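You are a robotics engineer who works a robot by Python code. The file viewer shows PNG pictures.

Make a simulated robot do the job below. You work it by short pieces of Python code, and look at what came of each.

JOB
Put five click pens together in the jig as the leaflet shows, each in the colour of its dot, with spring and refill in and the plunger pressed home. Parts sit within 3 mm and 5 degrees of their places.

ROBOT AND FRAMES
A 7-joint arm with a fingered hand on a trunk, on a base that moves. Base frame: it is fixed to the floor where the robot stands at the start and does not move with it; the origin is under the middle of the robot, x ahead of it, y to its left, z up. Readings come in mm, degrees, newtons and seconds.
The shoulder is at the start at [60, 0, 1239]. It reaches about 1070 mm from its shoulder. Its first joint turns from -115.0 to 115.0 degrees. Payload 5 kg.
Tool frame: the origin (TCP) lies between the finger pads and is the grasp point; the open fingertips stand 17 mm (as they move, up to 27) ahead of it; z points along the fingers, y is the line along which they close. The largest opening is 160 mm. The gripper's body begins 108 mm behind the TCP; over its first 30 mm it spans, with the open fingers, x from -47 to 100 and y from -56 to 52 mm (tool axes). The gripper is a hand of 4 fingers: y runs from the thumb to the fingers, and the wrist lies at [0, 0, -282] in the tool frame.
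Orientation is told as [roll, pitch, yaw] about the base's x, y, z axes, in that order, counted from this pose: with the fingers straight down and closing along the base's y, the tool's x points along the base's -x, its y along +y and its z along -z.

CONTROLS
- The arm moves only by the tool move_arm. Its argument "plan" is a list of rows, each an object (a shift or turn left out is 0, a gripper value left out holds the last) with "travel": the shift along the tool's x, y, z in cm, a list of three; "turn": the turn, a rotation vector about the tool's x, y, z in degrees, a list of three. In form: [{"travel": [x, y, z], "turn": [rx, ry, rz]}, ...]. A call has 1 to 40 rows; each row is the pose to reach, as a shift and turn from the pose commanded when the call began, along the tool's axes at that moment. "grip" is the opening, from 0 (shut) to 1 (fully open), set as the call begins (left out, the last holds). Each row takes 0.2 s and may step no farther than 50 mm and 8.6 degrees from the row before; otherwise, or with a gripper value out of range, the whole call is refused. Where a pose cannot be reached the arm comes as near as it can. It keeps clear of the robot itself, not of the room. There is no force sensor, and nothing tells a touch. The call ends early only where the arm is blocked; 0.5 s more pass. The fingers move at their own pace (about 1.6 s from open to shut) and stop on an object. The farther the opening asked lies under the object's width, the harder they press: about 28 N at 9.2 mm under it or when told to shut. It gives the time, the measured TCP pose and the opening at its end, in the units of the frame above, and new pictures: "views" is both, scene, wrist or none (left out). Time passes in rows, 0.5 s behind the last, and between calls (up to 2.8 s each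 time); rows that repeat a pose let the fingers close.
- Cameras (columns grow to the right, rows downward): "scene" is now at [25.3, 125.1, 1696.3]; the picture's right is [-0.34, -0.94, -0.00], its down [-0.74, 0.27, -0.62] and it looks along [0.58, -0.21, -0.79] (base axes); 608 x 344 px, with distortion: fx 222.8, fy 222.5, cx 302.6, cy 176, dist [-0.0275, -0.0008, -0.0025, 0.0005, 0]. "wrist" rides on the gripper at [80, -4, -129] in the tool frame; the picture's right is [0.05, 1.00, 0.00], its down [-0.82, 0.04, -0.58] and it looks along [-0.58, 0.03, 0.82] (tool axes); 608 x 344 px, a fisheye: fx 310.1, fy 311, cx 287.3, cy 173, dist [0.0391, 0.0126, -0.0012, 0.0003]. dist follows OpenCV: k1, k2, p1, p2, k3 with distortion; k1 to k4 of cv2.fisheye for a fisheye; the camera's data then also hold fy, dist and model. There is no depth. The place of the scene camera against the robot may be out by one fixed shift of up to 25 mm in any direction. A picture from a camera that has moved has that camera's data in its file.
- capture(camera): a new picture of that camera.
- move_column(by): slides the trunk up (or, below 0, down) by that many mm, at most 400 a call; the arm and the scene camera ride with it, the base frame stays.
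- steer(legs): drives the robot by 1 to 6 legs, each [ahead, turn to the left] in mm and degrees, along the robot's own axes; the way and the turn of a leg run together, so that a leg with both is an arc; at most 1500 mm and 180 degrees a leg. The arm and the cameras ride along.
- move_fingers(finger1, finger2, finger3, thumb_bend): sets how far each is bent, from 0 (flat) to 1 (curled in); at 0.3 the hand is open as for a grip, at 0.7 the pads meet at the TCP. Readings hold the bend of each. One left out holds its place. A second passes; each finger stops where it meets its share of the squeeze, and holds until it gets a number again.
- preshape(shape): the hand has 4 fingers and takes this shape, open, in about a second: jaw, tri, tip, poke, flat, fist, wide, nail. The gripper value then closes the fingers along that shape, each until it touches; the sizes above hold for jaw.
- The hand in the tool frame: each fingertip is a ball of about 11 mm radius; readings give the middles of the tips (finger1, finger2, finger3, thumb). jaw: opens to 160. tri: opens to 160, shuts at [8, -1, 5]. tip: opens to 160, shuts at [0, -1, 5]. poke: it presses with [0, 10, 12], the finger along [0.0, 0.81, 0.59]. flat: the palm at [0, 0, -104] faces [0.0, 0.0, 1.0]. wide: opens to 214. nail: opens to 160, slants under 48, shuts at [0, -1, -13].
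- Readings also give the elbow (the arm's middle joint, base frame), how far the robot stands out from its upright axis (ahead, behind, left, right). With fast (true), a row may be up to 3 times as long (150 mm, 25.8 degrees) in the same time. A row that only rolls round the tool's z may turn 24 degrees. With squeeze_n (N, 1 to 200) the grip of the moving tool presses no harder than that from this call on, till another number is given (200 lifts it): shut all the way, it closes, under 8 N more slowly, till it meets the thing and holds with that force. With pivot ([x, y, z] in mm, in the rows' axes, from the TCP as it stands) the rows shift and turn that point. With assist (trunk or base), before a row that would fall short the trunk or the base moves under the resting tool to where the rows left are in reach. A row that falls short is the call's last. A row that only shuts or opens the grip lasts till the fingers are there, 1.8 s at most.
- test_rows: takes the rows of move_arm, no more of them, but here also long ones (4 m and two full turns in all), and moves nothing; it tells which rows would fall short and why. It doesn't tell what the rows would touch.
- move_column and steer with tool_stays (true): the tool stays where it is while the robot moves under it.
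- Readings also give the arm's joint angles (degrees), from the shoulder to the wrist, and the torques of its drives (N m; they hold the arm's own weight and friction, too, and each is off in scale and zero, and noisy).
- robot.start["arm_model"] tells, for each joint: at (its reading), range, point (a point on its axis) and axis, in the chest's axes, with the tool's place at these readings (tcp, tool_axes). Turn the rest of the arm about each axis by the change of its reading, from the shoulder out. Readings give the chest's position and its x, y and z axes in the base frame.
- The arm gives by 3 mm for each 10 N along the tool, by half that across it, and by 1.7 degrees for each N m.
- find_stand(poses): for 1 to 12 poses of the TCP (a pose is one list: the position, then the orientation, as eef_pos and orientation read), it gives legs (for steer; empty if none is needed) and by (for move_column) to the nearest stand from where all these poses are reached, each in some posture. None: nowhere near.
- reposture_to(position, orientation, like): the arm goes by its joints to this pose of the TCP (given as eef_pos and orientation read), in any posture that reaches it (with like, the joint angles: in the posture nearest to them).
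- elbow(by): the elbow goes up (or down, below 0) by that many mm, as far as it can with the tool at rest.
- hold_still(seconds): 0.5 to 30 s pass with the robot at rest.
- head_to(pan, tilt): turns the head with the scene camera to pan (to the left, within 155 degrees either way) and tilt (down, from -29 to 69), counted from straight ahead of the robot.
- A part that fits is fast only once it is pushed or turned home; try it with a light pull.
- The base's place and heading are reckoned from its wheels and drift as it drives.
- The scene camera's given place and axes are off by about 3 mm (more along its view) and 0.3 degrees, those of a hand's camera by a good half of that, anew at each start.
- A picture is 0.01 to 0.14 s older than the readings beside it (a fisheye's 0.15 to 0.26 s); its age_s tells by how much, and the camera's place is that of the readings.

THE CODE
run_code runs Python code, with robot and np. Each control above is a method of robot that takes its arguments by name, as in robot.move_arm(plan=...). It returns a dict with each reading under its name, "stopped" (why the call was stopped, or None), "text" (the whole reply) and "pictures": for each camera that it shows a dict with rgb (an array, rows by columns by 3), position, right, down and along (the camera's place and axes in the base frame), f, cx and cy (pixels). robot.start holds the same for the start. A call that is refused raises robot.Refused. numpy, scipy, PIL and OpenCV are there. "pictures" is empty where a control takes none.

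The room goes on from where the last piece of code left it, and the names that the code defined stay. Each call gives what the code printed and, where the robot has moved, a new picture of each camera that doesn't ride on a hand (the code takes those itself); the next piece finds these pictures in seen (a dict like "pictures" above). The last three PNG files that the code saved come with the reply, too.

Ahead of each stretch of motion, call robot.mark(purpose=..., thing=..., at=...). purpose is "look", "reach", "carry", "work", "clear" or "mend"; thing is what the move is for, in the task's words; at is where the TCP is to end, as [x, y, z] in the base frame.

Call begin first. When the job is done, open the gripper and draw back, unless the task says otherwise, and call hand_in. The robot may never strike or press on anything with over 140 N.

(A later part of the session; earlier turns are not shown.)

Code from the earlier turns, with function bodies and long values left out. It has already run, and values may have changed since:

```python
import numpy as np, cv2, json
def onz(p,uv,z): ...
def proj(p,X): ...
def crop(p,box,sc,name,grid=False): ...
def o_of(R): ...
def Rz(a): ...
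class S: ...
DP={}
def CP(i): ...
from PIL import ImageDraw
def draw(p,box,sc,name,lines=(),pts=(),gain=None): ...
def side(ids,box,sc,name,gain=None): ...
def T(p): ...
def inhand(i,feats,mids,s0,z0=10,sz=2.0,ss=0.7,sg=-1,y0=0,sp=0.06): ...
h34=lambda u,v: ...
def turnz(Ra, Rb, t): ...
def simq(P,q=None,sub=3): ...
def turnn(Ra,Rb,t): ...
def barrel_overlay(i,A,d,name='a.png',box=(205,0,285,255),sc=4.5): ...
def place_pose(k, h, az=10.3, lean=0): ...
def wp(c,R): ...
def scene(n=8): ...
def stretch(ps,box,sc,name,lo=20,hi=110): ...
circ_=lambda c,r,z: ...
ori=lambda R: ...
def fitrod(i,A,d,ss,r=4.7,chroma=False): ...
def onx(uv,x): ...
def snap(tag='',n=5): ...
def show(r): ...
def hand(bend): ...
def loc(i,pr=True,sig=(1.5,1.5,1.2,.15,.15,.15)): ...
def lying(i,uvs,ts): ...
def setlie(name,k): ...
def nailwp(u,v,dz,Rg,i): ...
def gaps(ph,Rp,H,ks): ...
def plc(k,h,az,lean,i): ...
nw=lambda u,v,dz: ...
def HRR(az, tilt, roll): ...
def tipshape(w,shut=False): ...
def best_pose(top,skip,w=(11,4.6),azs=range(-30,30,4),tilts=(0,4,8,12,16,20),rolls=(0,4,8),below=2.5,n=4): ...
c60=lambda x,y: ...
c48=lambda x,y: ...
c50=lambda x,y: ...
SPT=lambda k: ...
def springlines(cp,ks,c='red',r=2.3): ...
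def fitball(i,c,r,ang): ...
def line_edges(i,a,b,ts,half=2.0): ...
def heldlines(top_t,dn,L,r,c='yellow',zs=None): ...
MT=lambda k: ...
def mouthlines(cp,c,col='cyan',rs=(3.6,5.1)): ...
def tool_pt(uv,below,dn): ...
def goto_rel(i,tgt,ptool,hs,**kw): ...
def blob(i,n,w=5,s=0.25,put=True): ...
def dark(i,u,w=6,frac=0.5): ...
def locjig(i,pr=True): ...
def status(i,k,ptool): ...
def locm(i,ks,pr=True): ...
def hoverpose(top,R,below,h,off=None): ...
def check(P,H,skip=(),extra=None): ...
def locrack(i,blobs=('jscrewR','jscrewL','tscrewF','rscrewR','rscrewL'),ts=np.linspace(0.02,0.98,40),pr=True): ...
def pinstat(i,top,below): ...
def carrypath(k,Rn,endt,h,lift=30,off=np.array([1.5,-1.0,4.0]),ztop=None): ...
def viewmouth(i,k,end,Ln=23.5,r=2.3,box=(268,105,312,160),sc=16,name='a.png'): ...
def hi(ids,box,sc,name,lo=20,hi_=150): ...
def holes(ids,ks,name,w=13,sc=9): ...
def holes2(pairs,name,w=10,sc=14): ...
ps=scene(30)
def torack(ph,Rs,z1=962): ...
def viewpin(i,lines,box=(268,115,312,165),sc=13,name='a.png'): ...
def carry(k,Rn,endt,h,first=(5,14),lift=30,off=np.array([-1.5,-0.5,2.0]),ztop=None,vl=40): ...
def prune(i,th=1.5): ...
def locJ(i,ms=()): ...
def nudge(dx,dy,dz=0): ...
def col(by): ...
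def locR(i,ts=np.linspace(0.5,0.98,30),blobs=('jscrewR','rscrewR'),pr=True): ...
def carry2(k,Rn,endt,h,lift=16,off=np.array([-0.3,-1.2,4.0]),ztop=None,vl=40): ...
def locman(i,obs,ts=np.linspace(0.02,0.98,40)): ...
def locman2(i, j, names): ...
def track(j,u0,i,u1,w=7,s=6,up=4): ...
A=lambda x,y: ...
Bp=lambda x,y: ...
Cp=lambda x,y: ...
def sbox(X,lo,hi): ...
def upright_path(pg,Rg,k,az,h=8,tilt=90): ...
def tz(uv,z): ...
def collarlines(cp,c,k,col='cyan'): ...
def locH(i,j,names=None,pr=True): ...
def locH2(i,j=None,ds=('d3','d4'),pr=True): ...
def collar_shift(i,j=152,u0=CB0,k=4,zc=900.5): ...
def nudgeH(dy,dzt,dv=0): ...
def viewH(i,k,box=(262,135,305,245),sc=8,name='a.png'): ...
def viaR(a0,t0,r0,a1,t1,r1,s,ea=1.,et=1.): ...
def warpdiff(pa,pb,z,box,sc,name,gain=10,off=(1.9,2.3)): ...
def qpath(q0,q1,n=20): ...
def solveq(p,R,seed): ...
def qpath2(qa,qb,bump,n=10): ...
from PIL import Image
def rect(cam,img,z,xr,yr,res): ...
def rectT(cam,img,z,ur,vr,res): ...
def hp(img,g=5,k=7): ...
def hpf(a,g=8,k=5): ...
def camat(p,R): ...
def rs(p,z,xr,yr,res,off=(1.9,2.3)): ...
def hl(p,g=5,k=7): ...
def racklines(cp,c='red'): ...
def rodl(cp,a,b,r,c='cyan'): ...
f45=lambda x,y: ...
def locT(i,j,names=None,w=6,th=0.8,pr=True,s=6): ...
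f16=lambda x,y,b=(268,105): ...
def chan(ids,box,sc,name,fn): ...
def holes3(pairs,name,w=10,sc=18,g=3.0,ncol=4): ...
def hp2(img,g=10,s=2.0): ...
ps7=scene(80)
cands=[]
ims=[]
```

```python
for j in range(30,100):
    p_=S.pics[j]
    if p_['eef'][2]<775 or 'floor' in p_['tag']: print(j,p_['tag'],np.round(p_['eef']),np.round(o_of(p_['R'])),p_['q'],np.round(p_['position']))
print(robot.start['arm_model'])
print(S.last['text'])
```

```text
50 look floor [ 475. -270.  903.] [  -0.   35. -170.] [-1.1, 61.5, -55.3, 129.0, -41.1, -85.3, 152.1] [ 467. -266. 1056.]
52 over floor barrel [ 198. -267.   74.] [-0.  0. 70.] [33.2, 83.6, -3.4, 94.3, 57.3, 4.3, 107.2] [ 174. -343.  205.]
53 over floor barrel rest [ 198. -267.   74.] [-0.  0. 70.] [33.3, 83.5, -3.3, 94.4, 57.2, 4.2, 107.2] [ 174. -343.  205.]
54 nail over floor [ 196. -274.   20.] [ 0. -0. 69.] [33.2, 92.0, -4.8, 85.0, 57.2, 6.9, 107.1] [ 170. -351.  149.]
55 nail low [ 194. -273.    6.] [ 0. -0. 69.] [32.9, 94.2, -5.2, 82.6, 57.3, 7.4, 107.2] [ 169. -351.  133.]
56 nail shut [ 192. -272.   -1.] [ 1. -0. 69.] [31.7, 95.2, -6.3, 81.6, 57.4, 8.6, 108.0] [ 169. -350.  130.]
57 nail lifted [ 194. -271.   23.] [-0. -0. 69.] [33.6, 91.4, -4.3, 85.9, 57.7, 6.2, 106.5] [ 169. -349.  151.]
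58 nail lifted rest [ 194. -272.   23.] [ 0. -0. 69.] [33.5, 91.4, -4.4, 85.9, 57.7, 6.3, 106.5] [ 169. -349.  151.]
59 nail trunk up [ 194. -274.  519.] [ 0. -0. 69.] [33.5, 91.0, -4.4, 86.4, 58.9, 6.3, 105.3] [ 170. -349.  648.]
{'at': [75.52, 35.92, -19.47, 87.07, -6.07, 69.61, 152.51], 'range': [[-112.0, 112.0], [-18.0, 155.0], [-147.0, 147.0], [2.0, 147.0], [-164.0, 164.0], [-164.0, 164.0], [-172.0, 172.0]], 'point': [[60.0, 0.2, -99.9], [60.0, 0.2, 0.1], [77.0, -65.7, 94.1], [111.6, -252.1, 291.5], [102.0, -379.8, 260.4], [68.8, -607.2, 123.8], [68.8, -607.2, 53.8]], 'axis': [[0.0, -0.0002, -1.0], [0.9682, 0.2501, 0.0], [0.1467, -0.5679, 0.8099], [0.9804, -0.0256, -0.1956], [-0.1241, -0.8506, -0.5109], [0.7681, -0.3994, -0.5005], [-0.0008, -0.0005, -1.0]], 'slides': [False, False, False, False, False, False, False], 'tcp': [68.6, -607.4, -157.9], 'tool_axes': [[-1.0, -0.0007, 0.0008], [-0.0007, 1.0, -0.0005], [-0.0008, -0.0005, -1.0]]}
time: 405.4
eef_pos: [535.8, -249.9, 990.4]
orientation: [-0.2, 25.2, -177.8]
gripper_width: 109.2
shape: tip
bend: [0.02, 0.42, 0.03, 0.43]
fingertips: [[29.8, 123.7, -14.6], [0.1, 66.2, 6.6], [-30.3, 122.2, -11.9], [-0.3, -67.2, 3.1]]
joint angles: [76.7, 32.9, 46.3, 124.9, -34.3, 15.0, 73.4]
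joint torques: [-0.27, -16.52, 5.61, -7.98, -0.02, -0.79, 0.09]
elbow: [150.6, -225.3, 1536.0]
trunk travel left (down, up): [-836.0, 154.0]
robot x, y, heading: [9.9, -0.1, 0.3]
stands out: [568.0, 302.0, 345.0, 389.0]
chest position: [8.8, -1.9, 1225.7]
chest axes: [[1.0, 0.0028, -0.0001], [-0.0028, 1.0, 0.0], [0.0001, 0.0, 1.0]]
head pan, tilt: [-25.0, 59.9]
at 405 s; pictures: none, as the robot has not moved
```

```python
ims=[]
for j in (50,186):
    m=np.clip(rect(CP(j),S.pics[j]['rgb'],0,(-150,800),(-900,250),1.4),0,255)
    g=np.log(m.mean(2)+6);d=g-cv2.GaussianBlur(g,(0,0),8)
    ims.append(np.vstack([np.clip((m/255.)**0.8*330,0,255),np.dstack([np.clip(128+d*128*10,0,255)]*3)]).astype(np.uint8))
Image.fromarray(np.hstack(ims)).save('a.png')
side([52,55],(0,0,608,344),1.5,'b.png')
for j in range(47,63): print(j,S.pics[j]['tag'],np.round(S.pics[j]['eef']),np.round(o_of(S.pics[j]['R'])),S.pics[j]['q'])
```

```text
47 black lifted 3 [621.   1. 804.] [-10.  -0. 102.] [1.0, 54.0, -0.1, 105.3, 8.6, 12.9, 152.7]
48 black over hole 2 [ 634. -290.  916.] [-34.  90. 156.] [30.8, 76.8, -18.9, 101.8, 0.8, -126.4, 149.5]
49 look dropped 2 [ 630. -180. 1008.] [   0.   55. -169.] [-11.7, 49.9, -50.0, 127.8, -27.1, -82.9, 154.1]
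50 look floor [ 475. -270.  903.] [  -0.   35. -170.] [-1.1, 61.5, -55.3, 129.0, -41.1, -85.3, 152.1]
51 after backing [ 257. -270.  902.] [  -0.   35. -170.] [-1.1, 61.5, -55.3, 129.0, -41.1, -85.4, 152.1]
52 over floor barrel [ 198. -267.   74.] [-0.  0. 70.] [33.2, 83.6, -3.4, 94.3, 57.3, 4.3, 107.2]
53 over floor barrel rest [ 198. -267.   74.] [-0.  0. 70.] [33.3, 83.5, -3.3, 94.4, 57.2, 4.2, 107.2]
54 nail over floor [ 196. -274.   20.] [ 0. -0. 69.] [33.2, 92.0, -4.8, 85.0, 57.2, 6.9, 107.1]
55 nail low [ 194. -273.    6.] [ 0. -0. 69.] [32.9, 94.2, -5.2, 82.6, 57.3, 7.4, 107.2]
56 nail shut [ 192. -272.   -1.] [ 1. -0. 69.] [31.7, 95.2, -6.3, 81.6, 57.4, 8.6, 108.0]
57 nail lifted [ 194. -271.   23.] [-0. -0. 69.] [33.6, 91.4, -4.3, 85.9, 57.7, 6.2, 106.5]
58 nail lifted rest [ 194. -272.   23.] [ 0. -0. 69.] [33.5, 91.4, -4.4, 85.9, 57.7, 6.3, 106.5]
59 nail trunk up [ 194. -274.  519.] [ 0. -0. 69.] [33.5, 91.0, -4.4, 86.4, 58.9, 6.3, 105.3]
60 nail upright [ 367. -277.  951.] [-23.  89. 168.] [64.3, 68.6, 11.3, 112.7, -41.5, -94.6, 114.5]
61 back at table [ 594. -274.  952.] [-25.  88. 165.] [64.4, 68.6, 11.4, 112.8, -41.3, -94.6, 114.5]
62 black at hole [ 628. -268.  916.] [-14.  89. 176.] [61.4, 74.3, 12.8, 106.5, -39.7, -92.4, 112.8]
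at 405 s; pictures: a.png, b.png
```

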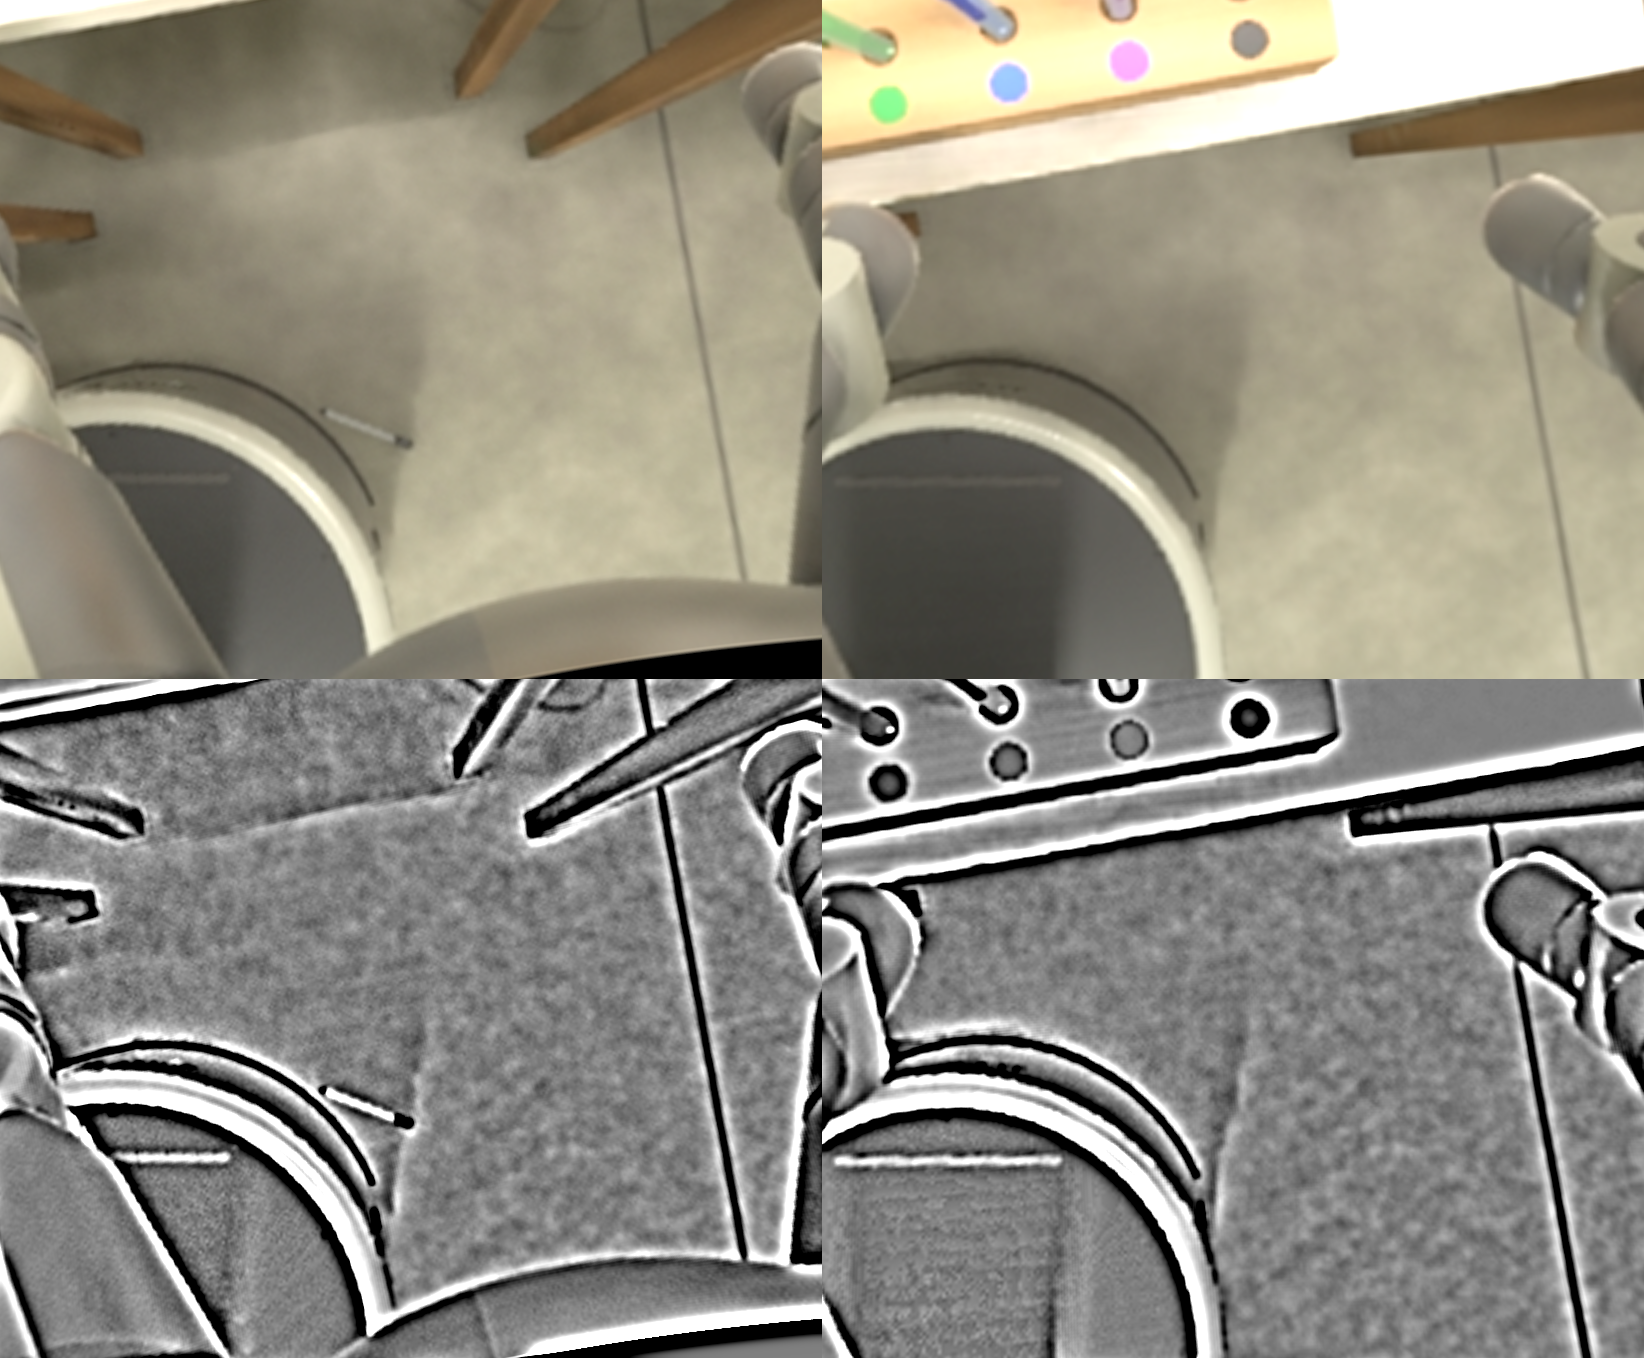

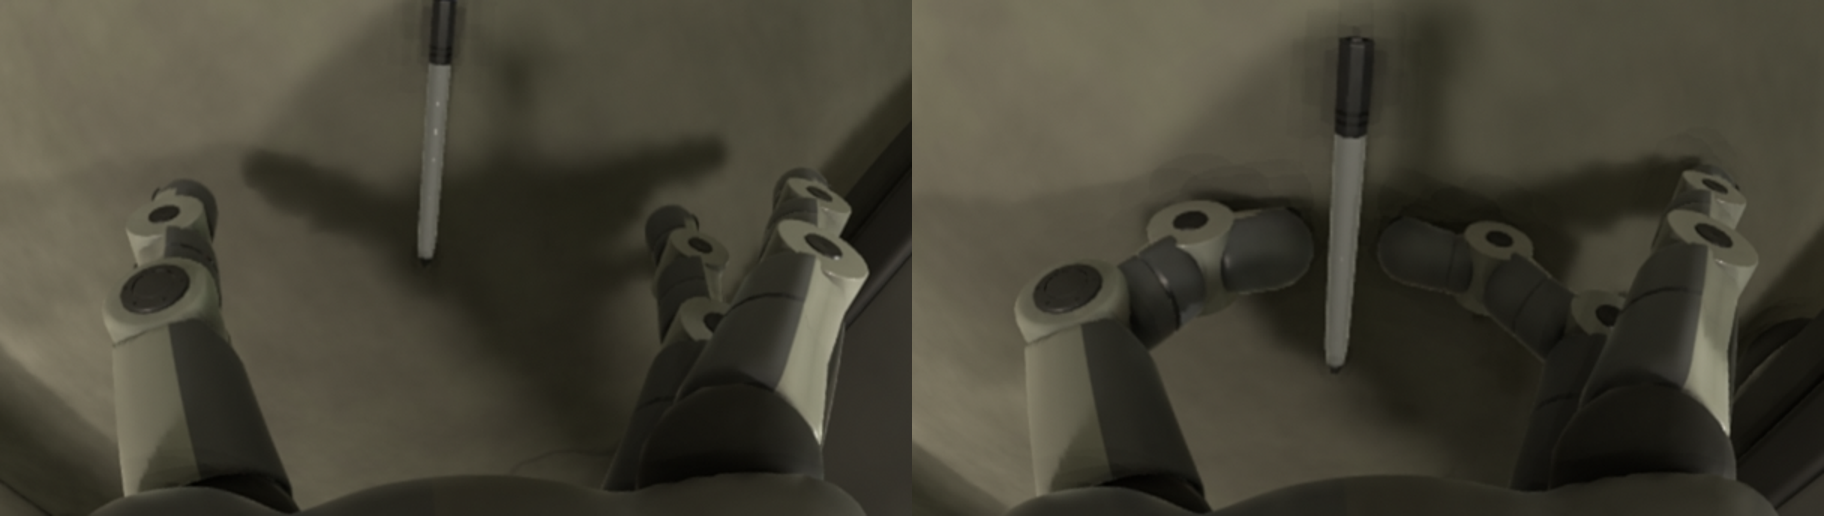

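```python
def fmap(j,xr,yr,res,cam=None,img=None):
    m=np.clip(rect(cam or CP(j),S.pics[j]['rgb'] if img is None else img,0,xr,yr,res),0,255);g=np.log(m.mean(2)+6).astype(np.float32)
    return g-cv2.GaussianBlur(g,(0,0),12/res)
def fdiff(a,b,res,tile=90):
    # local shifts by template matching, fitted with a quadratic field
    H,W=a.shape;pts=[];w=int(tile/res/2);s=int(14/res)
    for y in range(w+s,H-w-s,w):
        for x in range(w+s,W-w-s,w):
            A_=a[y-w:y+w,x-w:x+w];B_=b[y-w-s:y+w+s,x-w-s:x+w+s]
            if np.abs(A_).max()>0.08 or np.abs(B_[s:-s,s:-s]).max()>0.08 or A_.std()<1e-3: continue
            m=cv2.matchTemplate(B_,A_,cv2.TM_CCOEFF_NORMED);yy,xx=np.unravel_index(m.argmax(),m.shape)
            if m.max()>0.5: pts.append((x,y,xx-s,yy-s,m.max()))
    pts=np.array(pts);F=lambda x,y:np.stack([x*0+1,x/W,y/H,x*x/W/W,y*y/H/H,x*y/W/H],-1)
    c=np.linalg.solve(F(pts[:,0],pts[:,1]).T@F(pts[:,0],pts[:,1])+np.diag([0,1e-3,1e-3,.02,.02,.02]),F(pts[:,0],pts[:,1]).T@pts[:,2:4]);print(len(pts),'tiles, corr',pts[:,4].mean().round(2),'shift',pts[:,2:4].mean(0)*res,'res',(F(pts[:,0],pts[:,1])@c-pts[:,2:4]).std(0)*res)
    X,Y=np.meshgrid(np.arange(W,dtype=float),np.arange(H,dtype=float));D=F(X,Y)@c
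    return cv2.remap(b,(X+D[...,0]).astype(np.float32),(Y+D[...,1]).astype(np.float32),cv2.INTER_CUBIC)-a
xr,yr=(-100,700),(-850,100)
a_=fmap(50,xr,yr,1.0);b_=fmap(186,xr,yr,1.0);d=fdiff(a_,b_,1.0);d=cv2.GaussianBlur(d,(0,0),2.0)
crop(np.clip(128+d*128*25,0,255).astype(np.uint8),(0,0,950,800),1.7,'a.png')
```

```text
120 tiles, corr 0.87 shift [ 3.04 -1.95] res [0.95 1.81]
at 405 s; pictures: a.png
```

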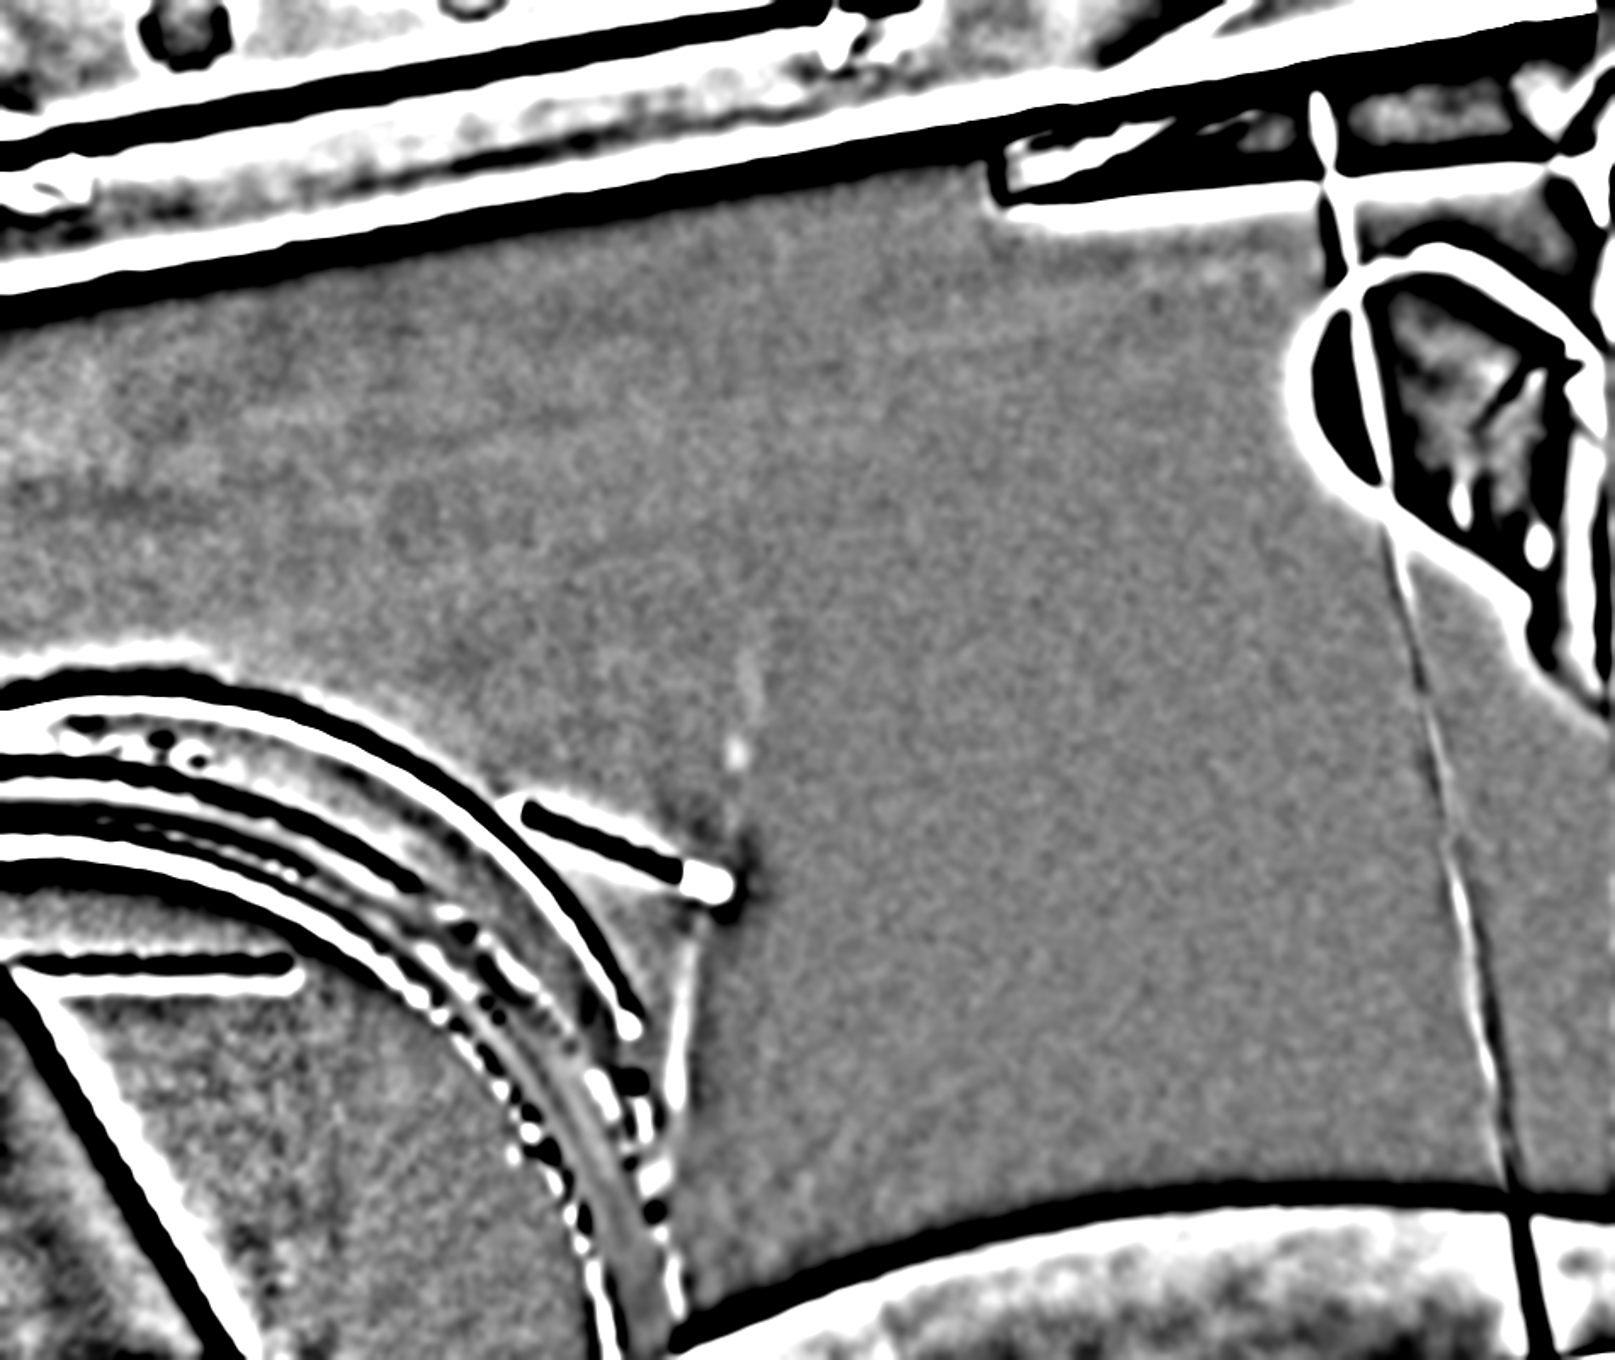

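```python
def smap(nm,xr,yr,res,z=0):
    q=dict(globals()[nm]);q['cx']-=1.9;q['cy']-=2.3
    m=np.clip(rect(q,q['avg'],z,xr,yr,res),0,255);g=np.log(m.mean(2)+6).astype(np.float32);return g-cv2.GaussianBlur(g,(0,0),22/res)
xr,yr=(450,1100),(-800,100)
Bf=np.median([smap(n,xr,yr,1.) for n in ('ps_old','ps','ps2','ps3')],0);Af=np.median([smap(n,xr,yr,1.) for n in ('ps4','ps5','ps6','ps7')],0)
d=np.vstack([Af-Bf,smap('ps7',xr,yr,1.)-smap('ps3',xr,yr,1.)])
crop(np.clip(128+cv2.GaussianBlur(d,(0,0),3)*128*20,0,255).astype(np.uint8),(0,0,900,1300),1.2,'a.png')
xr,yr=(-400,400),(-1000,-150);o=[]
for ja,jb in ((140,167),(106,177)):
    d=fdiff(fmap(ja,xr,yr,1.),fmap(jb,xr,yr,1.),1.0);o.append(np.clip(128+cv2.GaussianBlur(d,(0,0),2)*128*20,0,255).astype(np.uint8))
Image.fromarray(np.hstack(o)).save('b.png')
```

```text
15 tiles, corr 0.9 shift [-1.53  3.  ] res [0.54 0.42]
28 tiles, corr 0.91 shift [-1.36  0.54] res [0.33 0.33]
at 405 s; pictures: a.png, b.png
```

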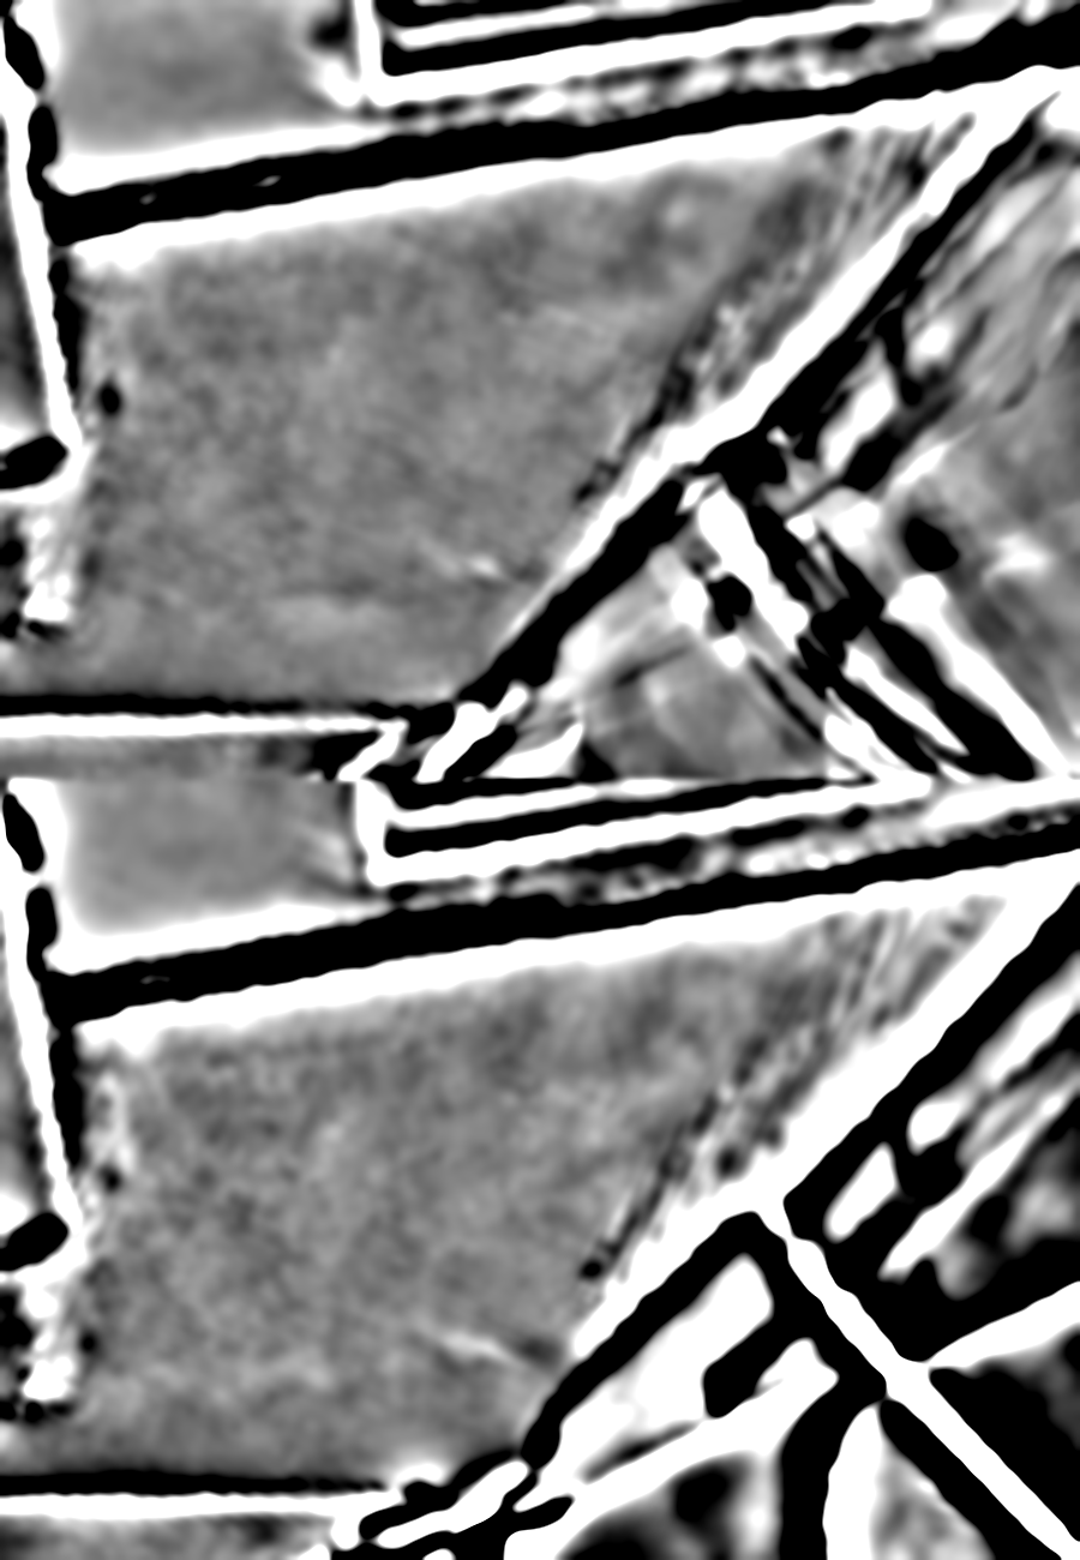

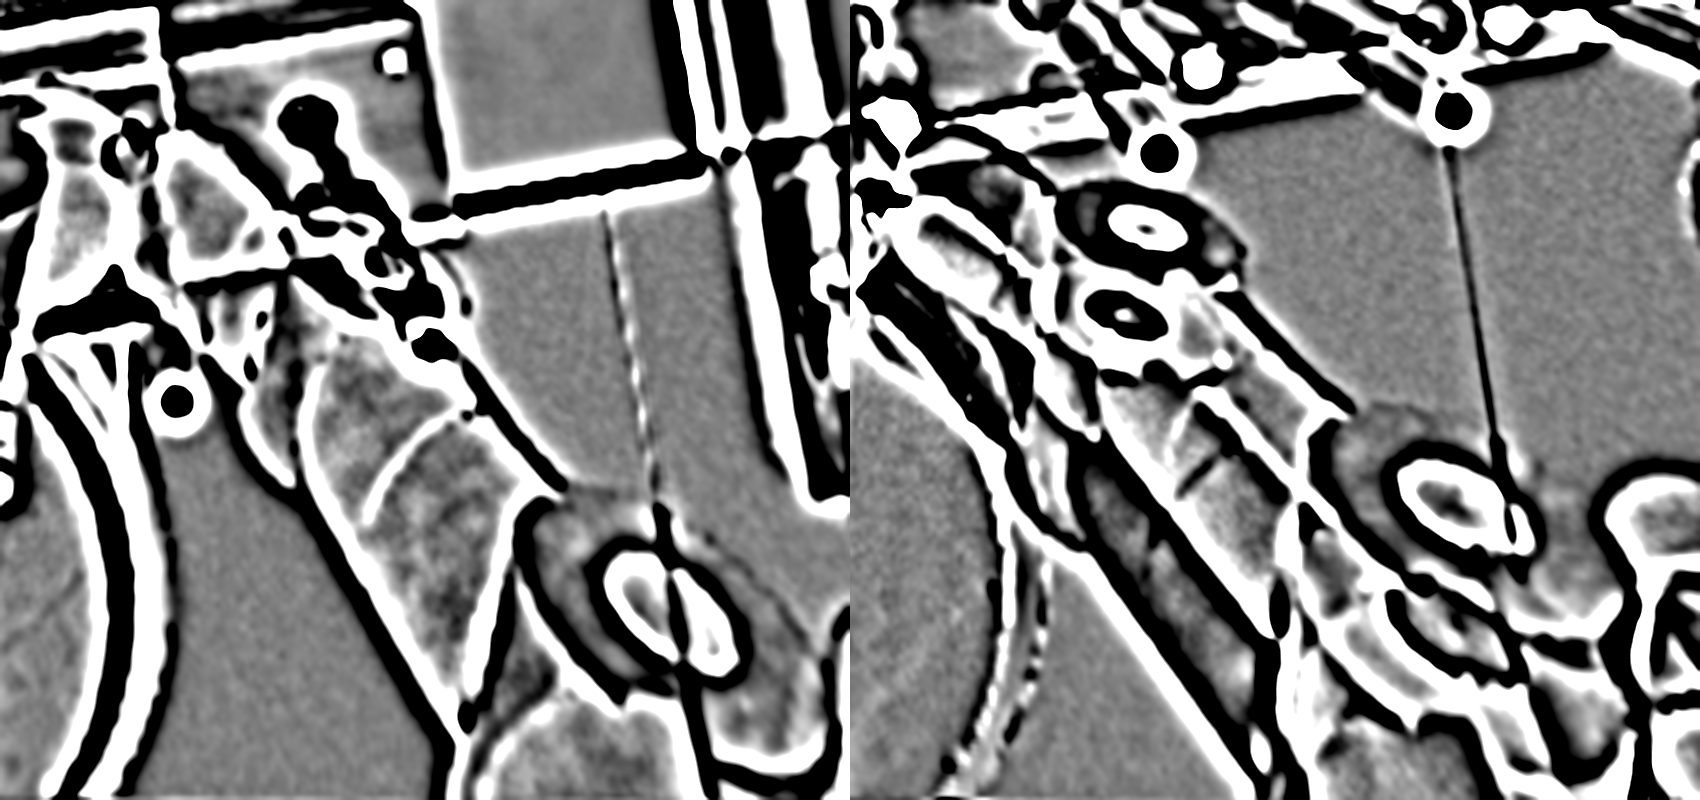

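```python
p3=snap('search floor avg',n=60);DP[S.i]=DP[186].copy()
o=[]
for j in (50,51,S.i):
    m=np.clip(rect(CP(j),S.pics[j]['rgb'],0,(140,400),(-440,-220),0.4),0,255);m=m/np.median(m);o.append(np.clip((m-0.7)*420,0,255).astype(np.uint8))
Image.fromarray(np.hstack(o)).save('a.png')
crop(S.pics[51],(0,0,608,344),2.5,'b.png')
```

```text
pic 187 search floor avg
at 405 s; pictures: a.png, b.png
```

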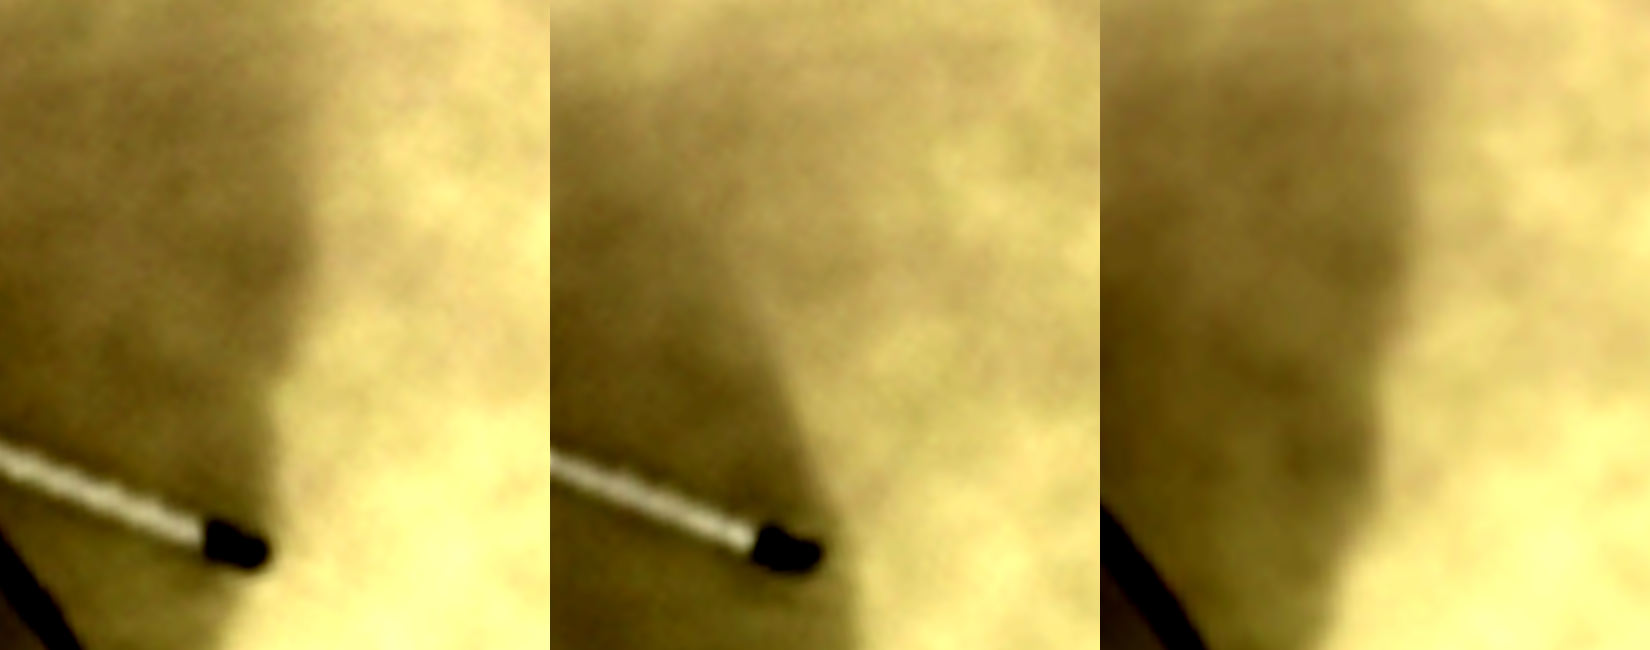

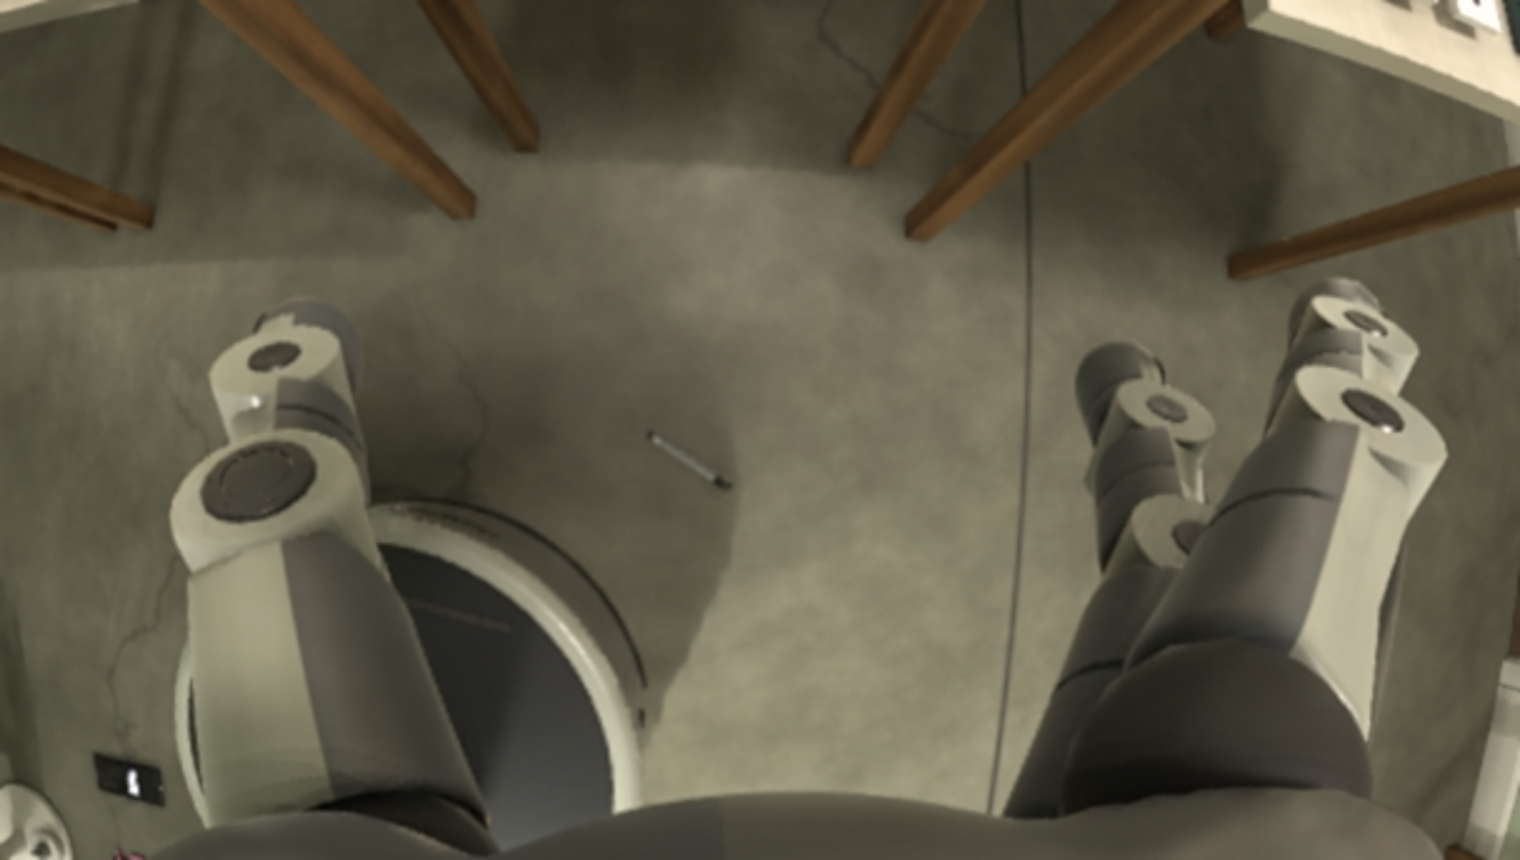

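```python
robot.mark(purpose='mend',thing='lost spring',at=[float(x) for x in S.p-np.array([220,0,0])])
def steer(legs):
    b0=np.array(S.last['robot x, y, heading']);r=robot.steer(legs=legs);b1=np.array(r['robot x, y, heading'])
    Rr=Rz(b1[2]-b0[2]);S.p=Rr@(S.p-[b0[0],b0[1],0])+[b1[0],b1[1],0];S.R=Rr@S.R;S.last=r;show(r);print(r['stopped'],b1);return r
r=steer([[-220,0]]);S.last=robot.hold_still(seconds=0.5);p=snap('search floor backed',n=40);i=S.i;DP[i]=DP[186].copy()
crop(p,(0,0,608,344),3,'a.png')
xr,yr=(-300,950),(-1100,500)
d=fdiff(fmap(51,xr,yr,1.),fmap(i,xr,yr,1.),1.0);crop(np.clip(128+cv2.GaussianBlur(d,(0,0),2)*128*20,0,255).astype(np.uint8),(0,0,1600,1250),1.1,'b.png')
```

```text
t 407.3 stop None T [ 267.8 -300.7  989.9] w 109.2 q [76.7, 32.9, 46.3, 125.0, -34.3, 15.0, 73.4] chest 1226.2
   err [2.6 5.4 4.9] [ 0.19 -0.19  0.38]
None [-208.    -3.9    0.2]
pic 188 search floor backed
259 tiles, corr 0.88 shift [ 1.46 -4.43] res [1.03 1.14]
at 408 s; pictures: scene, a.png, b.png
```

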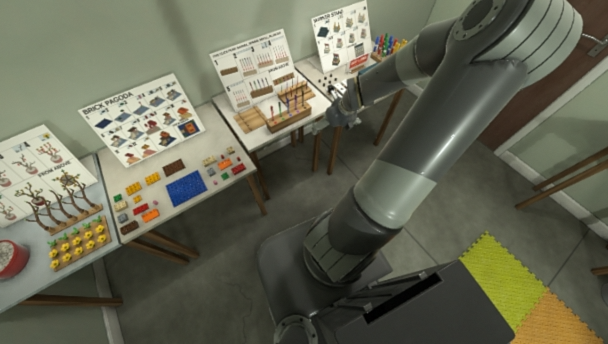

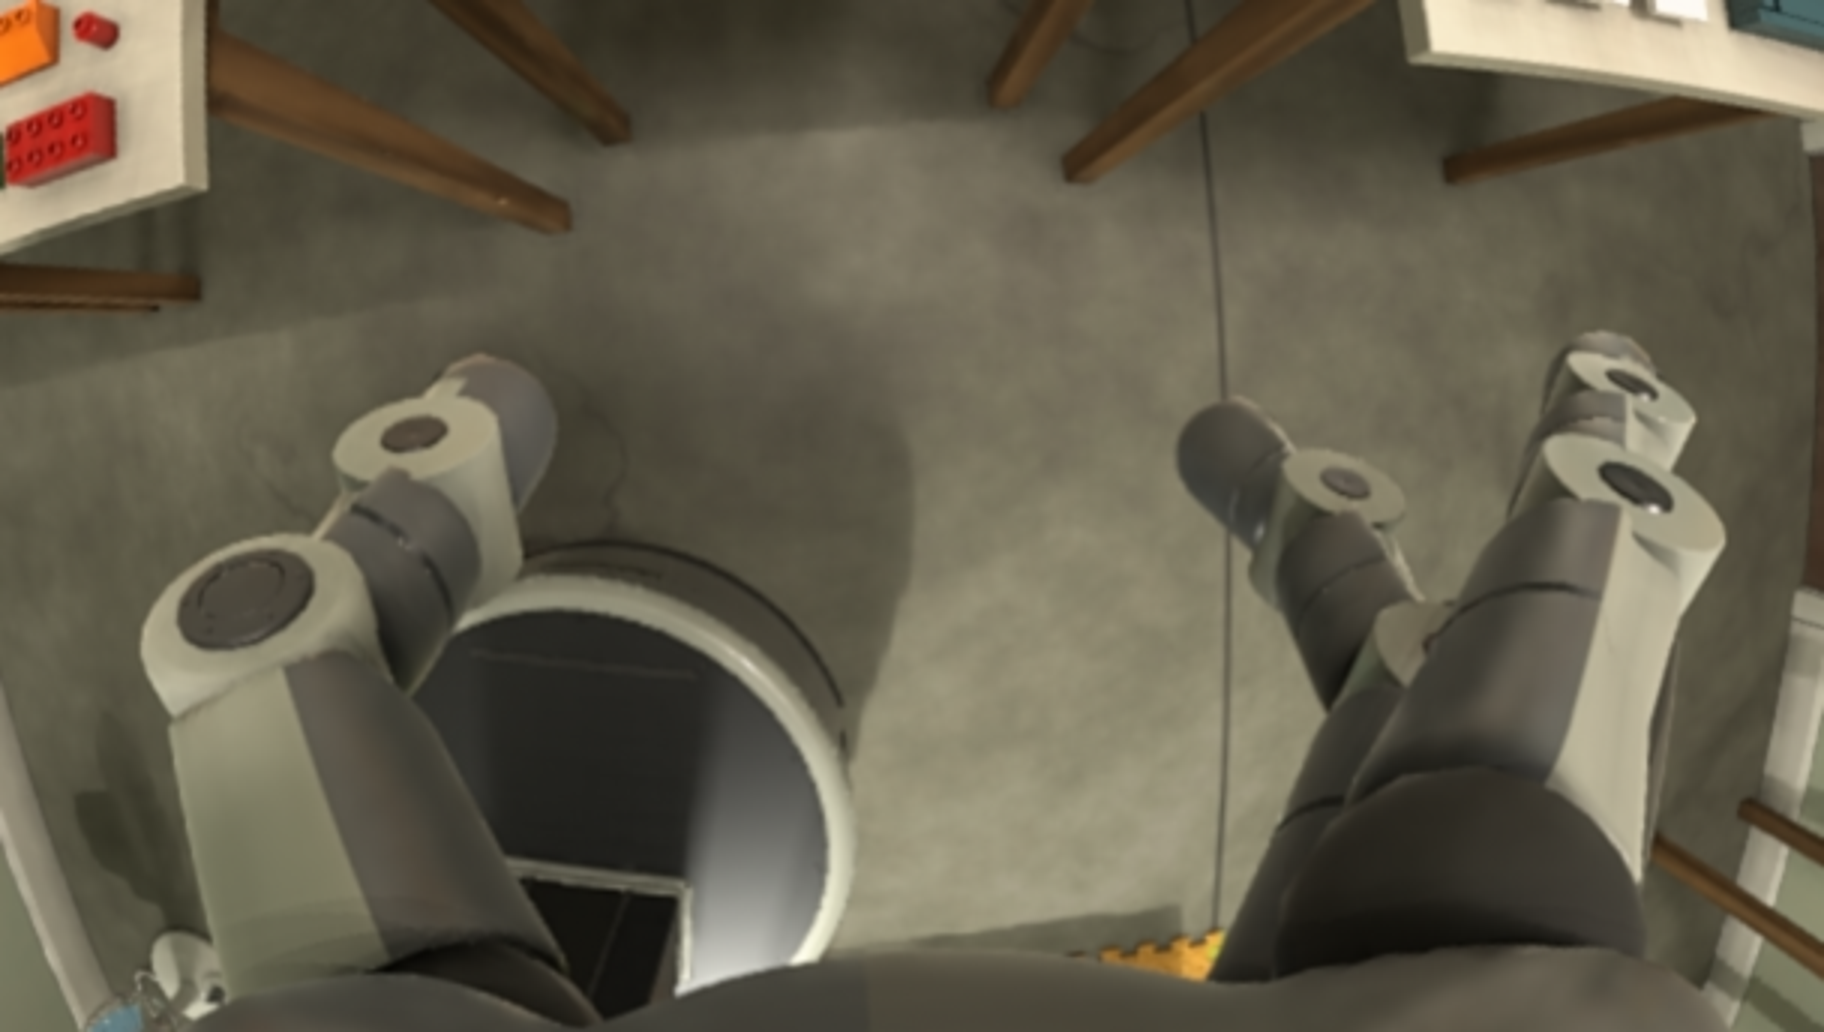

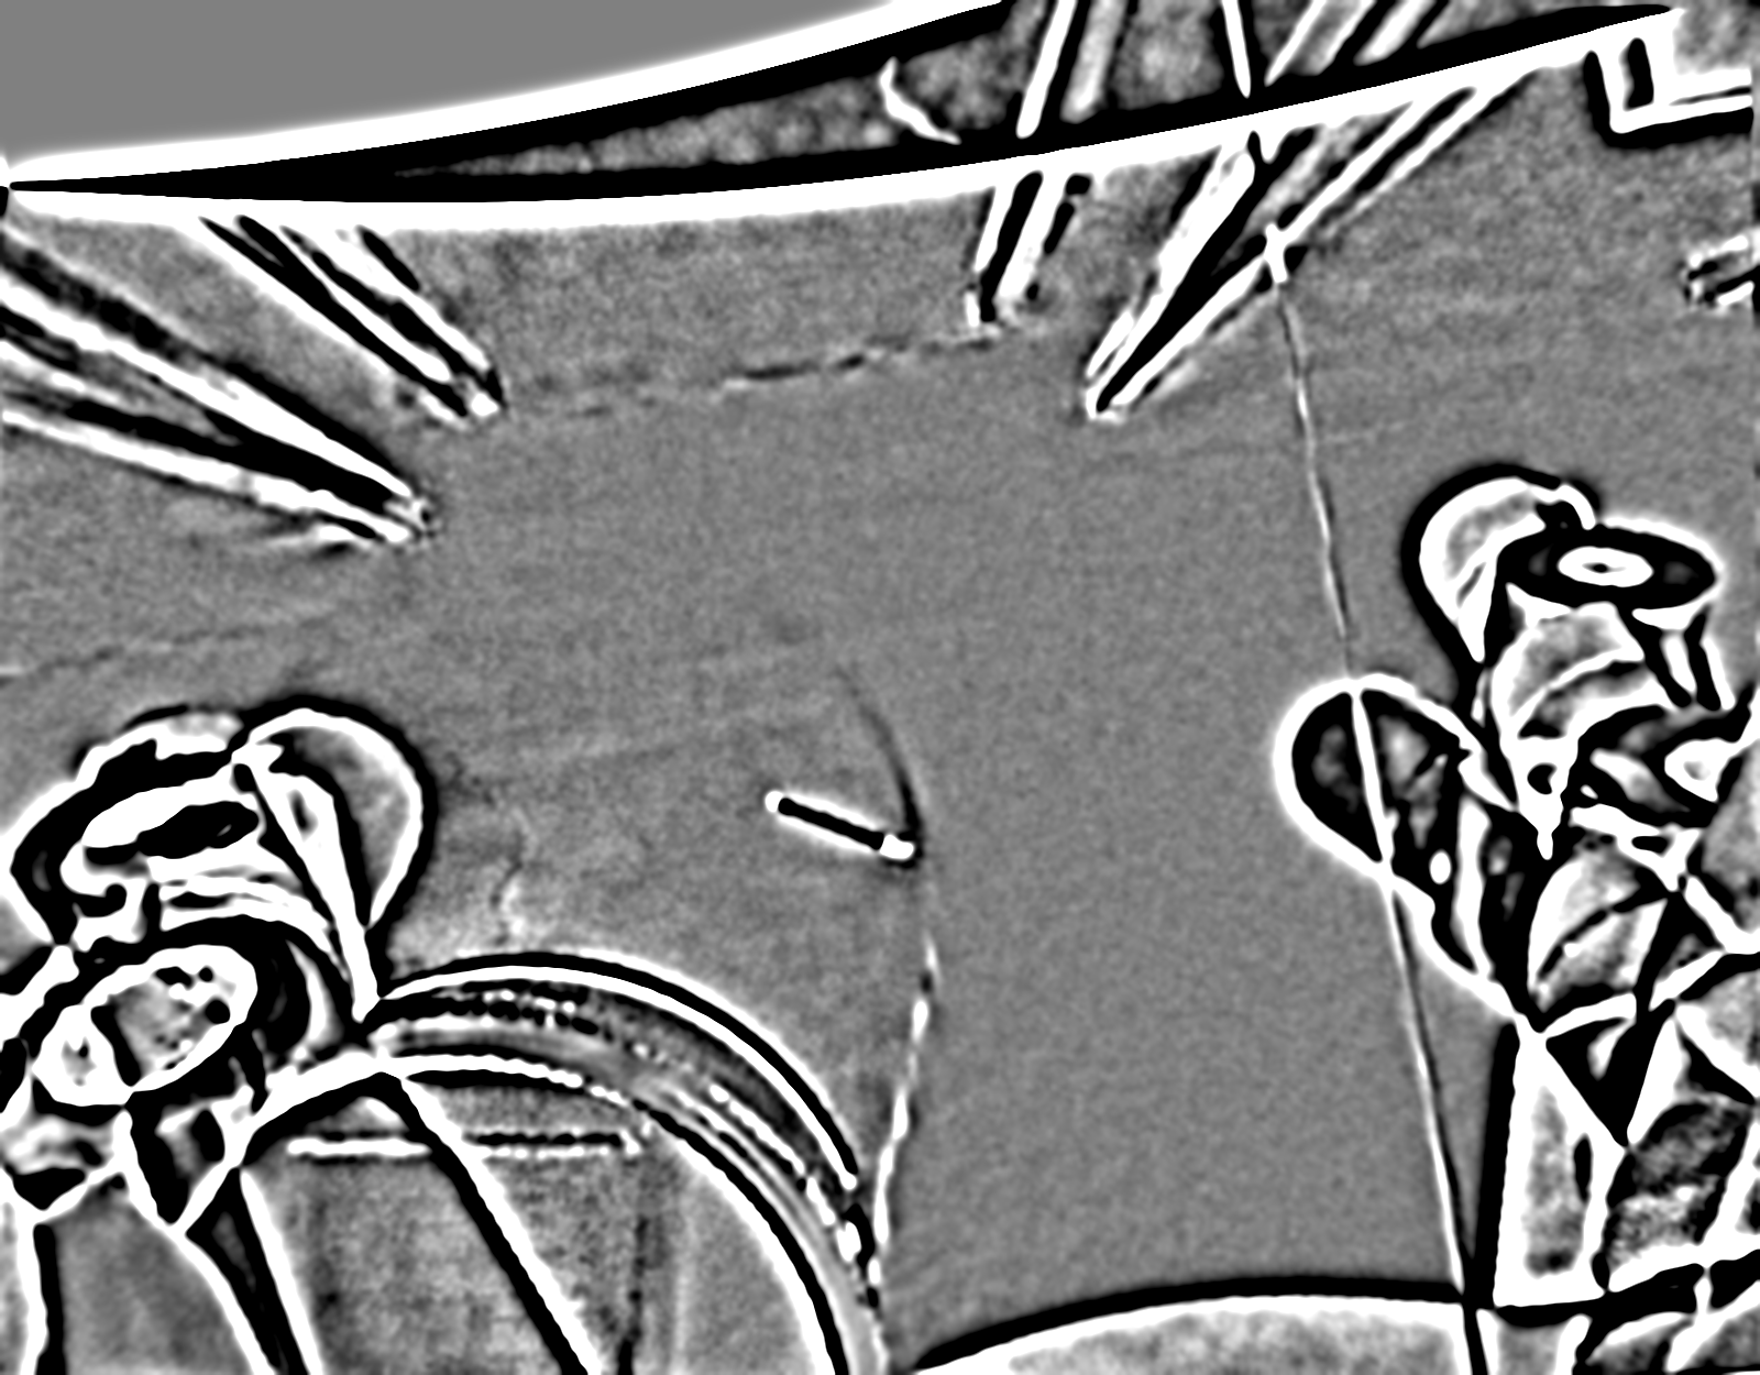

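```python
ps8=scene(60)
crop(ps8,(60,20,430,240),4.9,'a.png')
side([116,185],(0,60,150,290),6,'b.png')
side([130,170],(360,0,608,260),3.6,'c.png')
```

```text
at 408 s; pictures: a.png, b.png, c.png
```

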